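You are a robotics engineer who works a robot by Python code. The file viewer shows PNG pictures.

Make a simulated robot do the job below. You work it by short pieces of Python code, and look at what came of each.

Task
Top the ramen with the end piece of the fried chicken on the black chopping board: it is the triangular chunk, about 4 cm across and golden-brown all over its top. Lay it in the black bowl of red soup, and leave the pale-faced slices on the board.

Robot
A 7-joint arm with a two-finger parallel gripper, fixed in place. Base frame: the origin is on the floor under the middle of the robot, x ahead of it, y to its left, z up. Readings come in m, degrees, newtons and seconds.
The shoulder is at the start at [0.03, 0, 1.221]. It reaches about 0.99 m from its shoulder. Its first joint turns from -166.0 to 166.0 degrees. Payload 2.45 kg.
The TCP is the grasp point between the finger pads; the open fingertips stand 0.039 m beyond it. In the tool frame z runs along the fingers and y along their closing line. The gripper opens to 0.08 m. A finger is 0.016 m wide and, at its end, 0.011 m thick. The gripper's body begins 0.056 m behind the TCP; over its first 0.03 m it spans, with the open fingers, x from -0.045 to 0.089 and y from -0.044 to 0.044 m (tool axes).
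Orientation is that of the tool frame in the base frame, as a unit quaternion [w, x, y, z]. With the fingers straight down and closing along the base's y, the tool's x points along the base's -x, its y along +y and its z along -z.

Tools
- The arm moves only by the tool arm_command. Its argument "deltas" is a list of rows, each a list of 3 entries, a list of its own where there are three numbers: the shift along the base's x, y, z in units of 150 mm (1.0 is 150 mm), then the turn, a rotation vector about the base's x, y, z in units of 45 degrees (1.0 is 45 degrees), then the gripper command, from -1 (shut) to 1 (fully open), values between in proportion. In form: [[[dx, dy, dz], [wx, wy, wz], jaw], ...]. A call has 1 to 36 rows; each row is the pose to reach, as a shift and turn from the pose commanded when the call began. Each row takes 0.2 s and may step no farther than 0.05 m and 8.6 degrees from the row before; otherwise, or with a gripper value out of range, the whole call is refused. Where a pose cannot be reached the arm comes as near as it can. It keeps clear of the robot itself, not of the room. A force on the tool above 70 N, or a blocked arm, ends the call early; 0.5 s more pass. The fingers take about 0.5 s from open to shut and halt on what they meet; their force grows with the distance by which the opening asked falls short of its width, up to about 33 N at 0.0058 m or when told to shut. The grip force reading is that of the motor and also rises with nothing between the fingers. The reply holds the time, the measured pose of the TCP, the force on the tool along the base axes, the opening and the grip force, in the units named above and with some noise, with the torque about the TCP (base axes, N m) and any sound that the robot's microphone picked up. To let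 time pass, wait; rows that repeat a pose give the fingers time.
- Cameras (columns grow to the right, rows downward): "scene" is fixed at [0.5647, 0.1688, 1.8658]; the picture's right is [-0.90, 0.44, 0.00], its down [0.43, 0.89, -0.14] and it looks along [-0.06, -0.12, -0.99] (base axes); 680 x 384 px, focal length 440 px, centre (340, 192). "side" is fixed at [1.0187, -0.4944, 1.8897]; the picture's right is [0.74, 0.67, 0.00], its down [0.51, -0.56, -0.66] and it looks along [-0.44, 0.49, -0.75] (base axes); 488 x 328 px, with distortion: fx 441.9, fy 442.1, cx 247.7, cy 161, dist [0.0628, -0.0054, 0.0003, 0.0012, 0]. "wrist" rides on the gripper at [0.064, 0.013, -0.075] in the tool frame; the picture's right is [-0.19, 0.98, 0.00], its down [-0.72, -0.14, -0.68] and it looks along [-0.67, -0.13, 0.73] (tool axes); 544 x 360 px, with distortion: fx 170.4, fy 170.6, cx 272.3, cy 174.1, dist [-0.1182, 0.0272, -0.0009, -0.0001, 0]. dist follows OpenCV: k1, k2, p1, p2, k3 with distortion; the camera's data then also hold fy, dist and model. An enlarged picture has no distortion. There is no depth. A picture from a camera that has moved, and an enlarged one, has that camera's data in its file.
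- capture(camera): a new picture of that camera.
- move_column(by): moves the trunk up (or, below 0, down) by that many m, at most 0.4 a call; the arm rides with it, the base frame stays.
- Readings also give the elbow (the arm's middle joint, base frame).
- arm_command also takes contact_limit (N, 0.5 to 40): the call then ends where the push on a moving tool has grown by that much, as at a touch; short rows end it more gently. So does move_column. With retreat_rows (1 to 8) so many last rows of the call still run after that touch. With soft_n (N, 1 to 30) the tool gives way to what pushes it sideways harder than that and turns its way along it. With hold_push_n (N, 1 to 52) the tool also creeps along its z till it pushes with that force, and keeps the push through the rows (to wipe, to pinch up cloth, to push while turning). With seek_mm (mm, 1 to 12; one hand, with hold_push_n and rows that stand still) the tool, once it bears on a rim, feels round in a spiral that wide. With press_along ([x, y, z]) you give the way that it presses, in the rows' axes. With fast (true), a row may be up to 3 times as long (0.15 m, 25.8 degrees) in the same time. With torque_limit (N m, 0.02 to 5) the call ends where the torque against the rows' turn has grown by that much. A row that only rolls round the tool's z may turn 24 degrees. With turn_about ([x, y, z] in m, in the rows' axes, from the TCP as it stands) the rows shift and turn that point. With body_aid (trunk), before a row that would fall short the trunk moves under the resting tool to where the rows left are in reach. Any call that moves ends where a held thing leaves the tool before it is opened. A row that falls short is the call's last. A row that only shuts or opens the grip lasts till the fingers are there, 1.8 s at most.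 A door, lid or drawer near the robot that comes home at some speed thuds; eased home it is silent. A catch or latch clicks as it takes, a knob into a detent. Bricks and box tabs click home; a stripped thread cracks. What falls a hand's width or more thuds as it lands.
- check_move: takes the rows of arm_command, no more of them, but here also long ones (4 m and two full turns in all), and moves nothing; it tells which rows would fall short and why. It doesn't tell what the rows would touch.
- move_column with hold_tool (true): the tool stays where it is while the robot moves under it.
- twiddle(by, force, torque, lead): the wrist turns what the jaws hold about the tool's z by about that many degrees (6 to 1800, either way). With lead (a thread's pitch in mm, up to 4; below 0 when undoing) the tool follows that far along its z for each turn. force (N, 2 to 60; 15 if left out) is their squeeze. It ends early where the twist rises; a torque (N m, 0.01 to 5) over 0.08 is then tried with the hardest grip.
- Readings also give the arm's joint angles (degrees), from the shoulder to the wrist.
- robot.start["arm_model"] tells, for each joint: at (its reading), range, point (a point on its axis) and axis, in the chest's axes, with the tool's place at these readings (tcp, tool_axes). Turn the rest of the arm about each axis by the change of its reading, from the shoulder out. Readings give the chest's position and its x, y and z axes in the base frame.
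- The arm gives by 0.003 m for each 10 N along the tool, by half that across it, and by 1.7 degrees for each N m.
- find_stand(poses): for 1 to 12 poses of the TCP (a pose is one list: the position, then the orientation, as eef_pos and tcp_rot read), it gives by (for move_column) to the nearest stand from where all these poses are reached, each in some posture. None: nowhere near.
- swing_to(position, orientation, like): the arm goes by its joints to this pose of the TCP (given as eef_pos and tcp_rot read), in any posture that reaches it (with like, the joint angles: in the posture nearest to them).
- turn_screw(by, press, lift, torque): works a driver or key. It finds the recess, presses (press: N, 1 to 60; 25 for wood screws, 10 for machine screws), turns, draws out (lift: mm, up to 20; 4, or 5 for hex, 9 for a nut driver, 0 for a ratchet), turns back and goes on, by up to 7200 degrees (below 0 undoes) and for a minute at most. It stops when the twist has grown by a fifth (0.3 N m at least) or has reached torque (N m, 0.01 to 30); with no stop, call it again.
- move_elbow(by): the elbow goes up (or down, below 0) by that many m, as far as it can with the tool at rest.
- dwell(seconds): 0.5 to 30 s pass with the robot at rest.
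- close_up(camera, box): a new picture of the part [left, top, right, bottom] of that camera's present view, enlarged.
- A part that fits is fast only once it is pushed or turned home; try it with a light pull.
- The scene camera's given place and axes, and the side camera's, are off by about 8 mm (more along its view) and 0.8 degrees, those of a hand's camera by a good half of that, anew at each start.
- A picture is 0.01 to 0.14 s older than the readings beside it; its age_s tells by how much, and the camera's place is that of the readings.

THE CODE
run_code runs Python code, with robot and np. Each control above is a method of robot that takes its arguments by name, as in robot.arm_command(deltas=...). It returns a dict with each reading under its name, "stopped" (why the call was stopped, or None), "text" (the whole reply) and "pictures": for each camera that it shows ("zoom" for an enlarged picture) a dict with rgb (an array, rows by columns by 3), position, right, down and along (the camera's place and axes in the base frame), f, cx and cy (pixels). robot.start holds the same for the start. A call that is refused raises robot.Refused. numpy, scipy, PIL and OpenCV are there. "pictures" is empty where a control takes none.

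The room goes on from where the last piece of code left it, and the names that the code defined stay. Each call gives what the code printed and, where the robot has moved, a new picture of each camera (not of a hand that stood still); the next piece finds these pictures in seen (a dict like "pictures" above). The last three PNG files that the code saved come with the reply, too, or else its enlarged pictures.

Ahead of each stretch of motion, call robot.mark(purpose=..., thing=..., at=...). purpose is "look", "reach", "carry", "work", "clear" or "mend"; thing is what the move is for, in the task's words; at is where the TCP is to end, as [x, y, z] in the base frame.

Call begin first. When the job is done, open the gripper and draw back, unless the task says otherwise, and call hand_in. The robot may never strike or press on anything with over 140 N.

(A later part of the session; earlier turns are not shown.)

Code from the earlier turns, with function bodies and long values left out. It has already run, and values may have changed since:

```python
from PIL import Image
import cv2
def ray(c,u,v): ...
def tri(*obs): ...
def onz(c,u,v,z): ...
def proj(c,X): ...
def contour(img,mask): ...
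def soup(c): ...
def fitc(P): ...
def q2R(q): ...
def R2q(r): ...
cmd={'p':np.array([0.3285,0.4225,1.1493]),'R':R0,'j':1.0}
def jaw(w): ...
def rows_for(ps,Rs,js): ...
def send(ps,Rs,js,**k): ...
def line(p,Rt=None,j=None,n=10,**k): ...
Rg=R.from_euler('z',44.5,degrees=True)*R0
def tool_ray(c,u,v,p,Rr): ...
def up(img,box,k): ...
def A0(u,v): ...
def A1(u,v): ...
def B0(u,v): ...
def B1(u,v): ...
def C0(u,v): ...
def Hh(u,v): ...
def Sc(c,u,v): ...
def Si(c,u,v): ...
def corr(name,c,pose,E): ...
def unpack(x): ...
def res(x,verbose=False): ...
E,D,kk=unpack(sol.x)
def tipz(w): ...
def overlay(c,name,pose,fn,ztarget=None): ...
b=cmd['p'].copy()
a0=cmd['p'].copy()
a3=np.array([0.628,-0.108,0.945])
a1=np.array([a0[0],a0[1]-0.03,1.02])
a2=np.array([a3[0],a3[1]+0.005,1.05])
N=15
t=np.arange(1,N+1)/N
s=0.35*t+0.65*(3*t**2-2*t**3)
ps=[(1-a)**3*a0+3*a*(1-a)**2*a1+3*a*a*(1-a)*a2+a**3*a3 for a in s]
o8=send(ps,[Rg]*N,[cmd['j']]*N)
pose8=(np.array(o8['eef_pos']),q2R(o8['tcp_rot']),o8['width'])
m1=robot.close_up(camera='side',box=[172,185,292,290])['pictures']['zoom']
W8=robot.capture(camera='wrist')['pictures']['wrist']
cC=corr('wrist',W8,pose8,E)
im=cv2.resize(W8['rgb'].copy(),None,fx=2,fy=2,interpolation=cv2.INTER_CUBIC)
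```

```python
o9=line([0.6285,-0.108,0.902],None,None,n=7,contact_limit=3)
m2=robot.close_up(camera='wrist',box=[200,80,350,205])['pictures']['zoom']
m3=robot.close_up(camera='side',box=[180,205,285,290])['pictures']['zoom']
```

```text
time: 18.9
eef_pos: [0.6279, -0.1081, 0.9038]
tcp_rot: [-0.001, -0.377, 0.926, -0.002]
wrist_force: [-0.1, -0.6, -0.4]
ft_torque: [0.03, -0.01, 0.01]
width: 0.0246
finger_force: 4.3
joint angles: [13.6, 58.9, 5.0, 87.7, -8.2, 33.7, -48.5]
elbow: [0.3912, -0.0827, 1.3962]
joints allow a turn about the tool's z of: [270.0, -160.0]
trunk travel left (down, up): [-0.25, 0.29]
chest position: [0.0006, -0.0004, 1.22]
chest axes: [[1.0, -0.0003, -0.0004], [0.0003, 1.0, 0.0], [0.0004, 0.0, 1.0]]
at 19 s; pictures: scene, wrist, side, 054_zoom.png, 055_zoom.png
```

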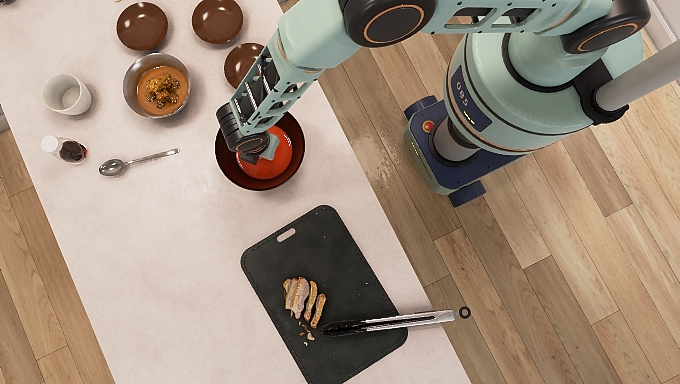

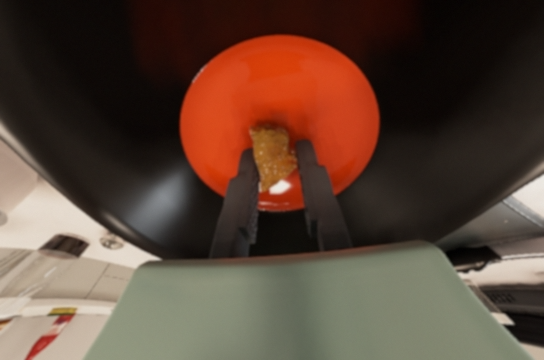

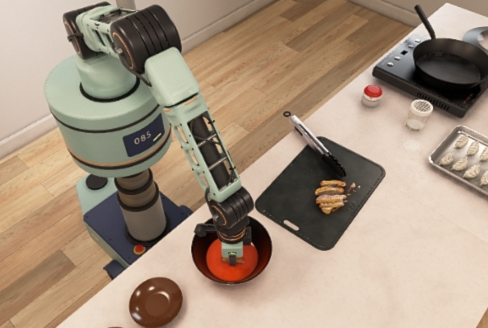

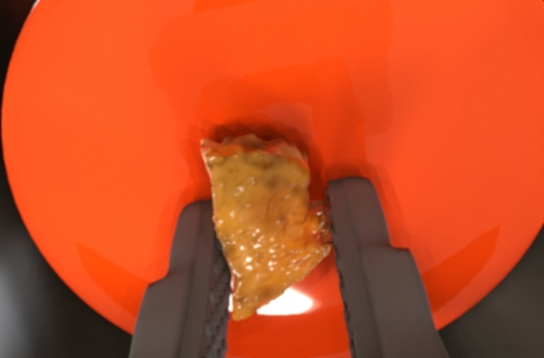

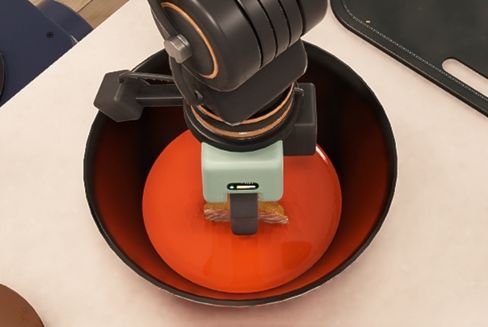

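```python
robot.mark(purpose='clear',thing='end piece of the fried chicken',at=[0.6285,-0.108,1.06])
b=cmd['p'].copy()
o10=send([b,b,b+[0,0,.001],b+[0,0,.003],b+[0,0,.006]],[Rg]*5,[jaw(w) for w in (0.030,0.036,0.043,0.043,0.043)])
m4=robot.close_up(camera='wrist',box=[200,80,350,205])['pictures']['zoom']
m5=robot.close_up(camera='side',box=[180,205,285,290])['pictures']['zoom']
```

```text
time: 20.8
eef_pos: [0.628, -0.1077, 0.9083]
tcp_rot: [-0.002, -0.378, 0.926, -0.001]
wrist_force: [0.5, -0.2, -0.1]
ft_torque: [0.01, 0.0, 0.0]
width: 0.0427
finger_force: 0.1
joint angles: [13.2, 58.3, 4.4, 87.8, -7.1, 34.1, -49.4]
elbow: [0.3872, -0.0833, 1.3982]
joints allow a turn about the tool's z of: [270.0, -160.0]
trunk travel left (down, up): [-0.25, 0.29]
chest position: [-0.0011, 0.0007, 1.2203]
chest axes: [[1.0, 0.001, -0.0002], [-0.001, 1.0, 0.0], [0.0002, 0.0, 1.0]]
at 21 s; pictures: scene, wrist, side, 058_zoom.png, 059_zoom.png
```

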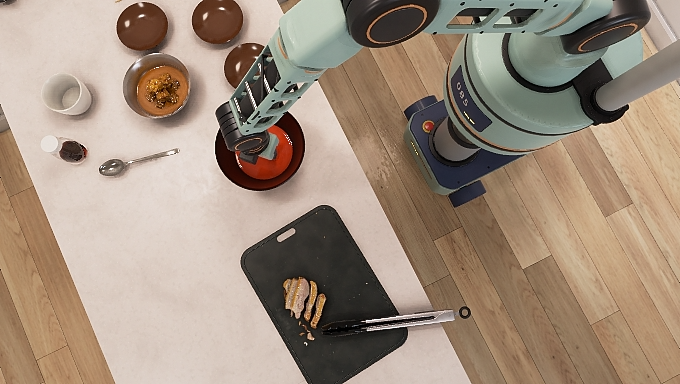

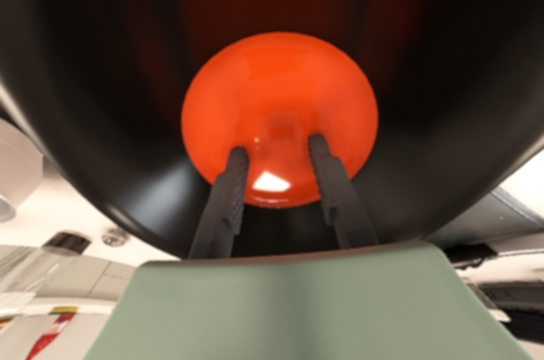

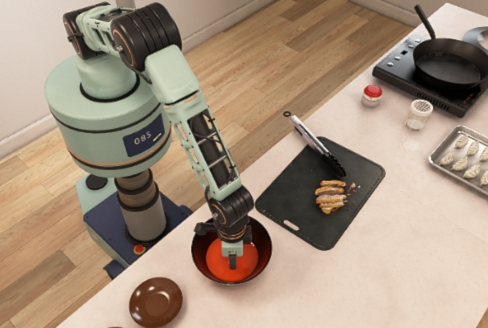

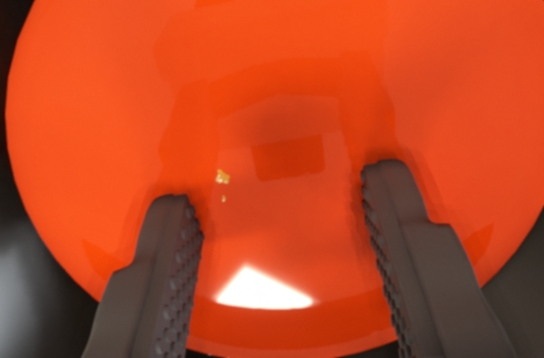

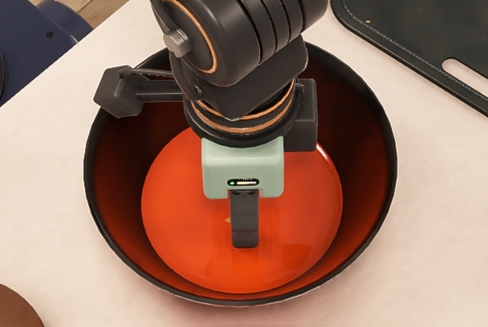

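```python
a0=cmd['p'].copy();a3=np.array([0.54,-0.06,1.10])
robot.mark(purpose='clear',thing='black bowl of red soup',at=a3.tolist())
a1=a0+[0,0,.10];a2=np.array([0.61,-0.10,1.07])
N=11;t=np.arange(1,N+1)/N;s=3*t**2-2*t**3
ps=[(1-a)**3*a0+3*a*(1-a)**2*a1+3*a*a*(1-a)*a2+a**3*a3 for a in s]
js=[cmd['j'] if p[2]<0.96 else 1.0 for p in ps]
o11=send(ps,[Rg]*N,js)
f1=robot.close_up(camera='side',box=[172,205,292,290])['pictures']['zoom']
f2=robot.close_up(camera='scene',box=[200,90,320,205])['pictures']['zoom']
f3=robot.close_up(camera='scene',box=[270,215,370,355])['pictures']['zoom']
```

```text
time: 23.6
eef_pos: [0.5387, -0.0584, 1.1009]
tcp_rot: [-0.001, -0.378, 0.926, -0.001]
wrist_force: [-0.5, 0.3, -0.8]
ft_torque: [0.0, -0.03, 0.01]
width: 0.0794
finger_force: 0.0
joint angles: [12.2, 29.2, 7.0, 108.9, -5.4, 42.2, -46.6]
elbow: [0.2593, -0.0445, 1.5565]
joints allow a turn about the tool's z of: [270.0, -170.0]
trunk travel left (down, up): [-0.25, 0.29]
chest position: [-0.0006, 0.0007, 1.2203]
chest axes: [[1.0, 0.0001, -0.0004], [-0.0001, 1.0, 0.0], [0.0004, 0.0, 1.0]]
at 24 s; pictures: scene, wrist, side, 062_zoom.png, 063_zoom.png, 064_zoom.png
```

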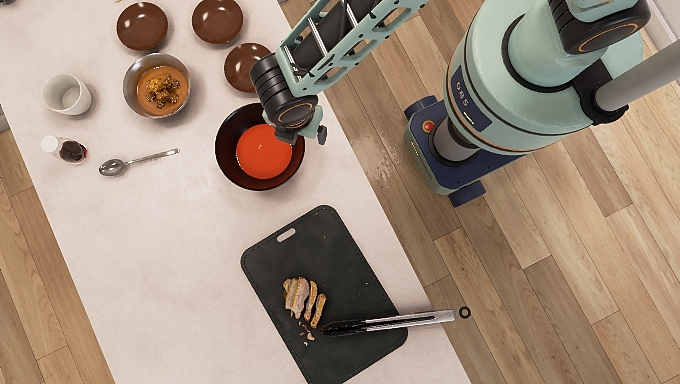

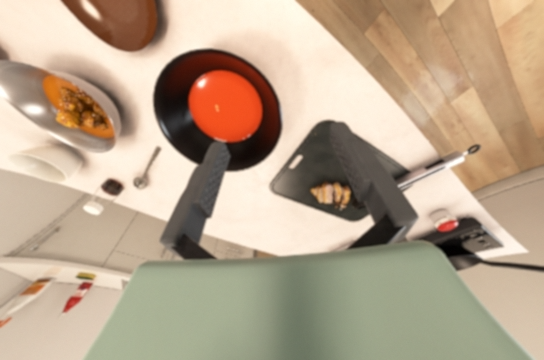

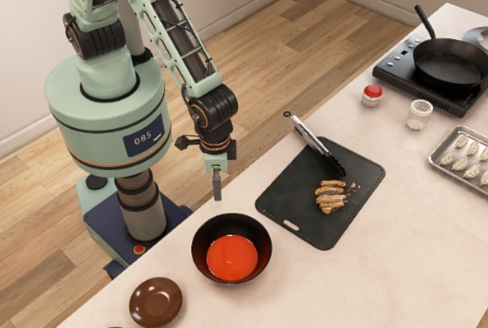

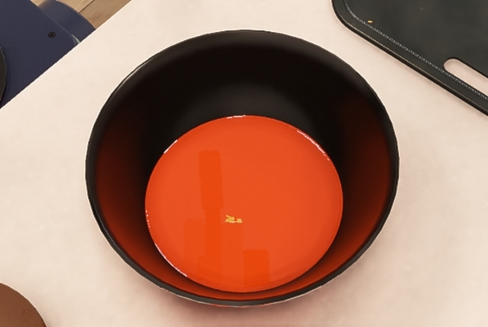

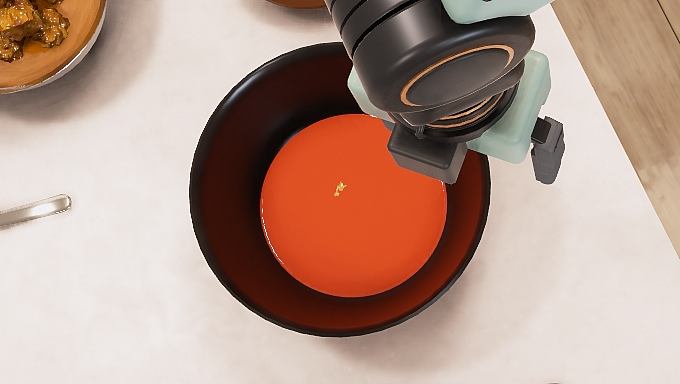

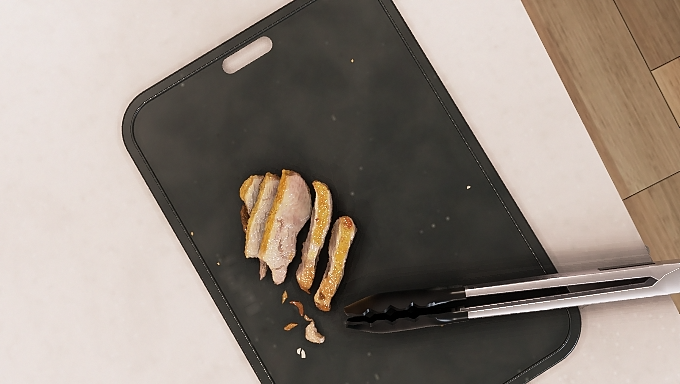

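Request:
hand_in()

```text
Handed in.
```

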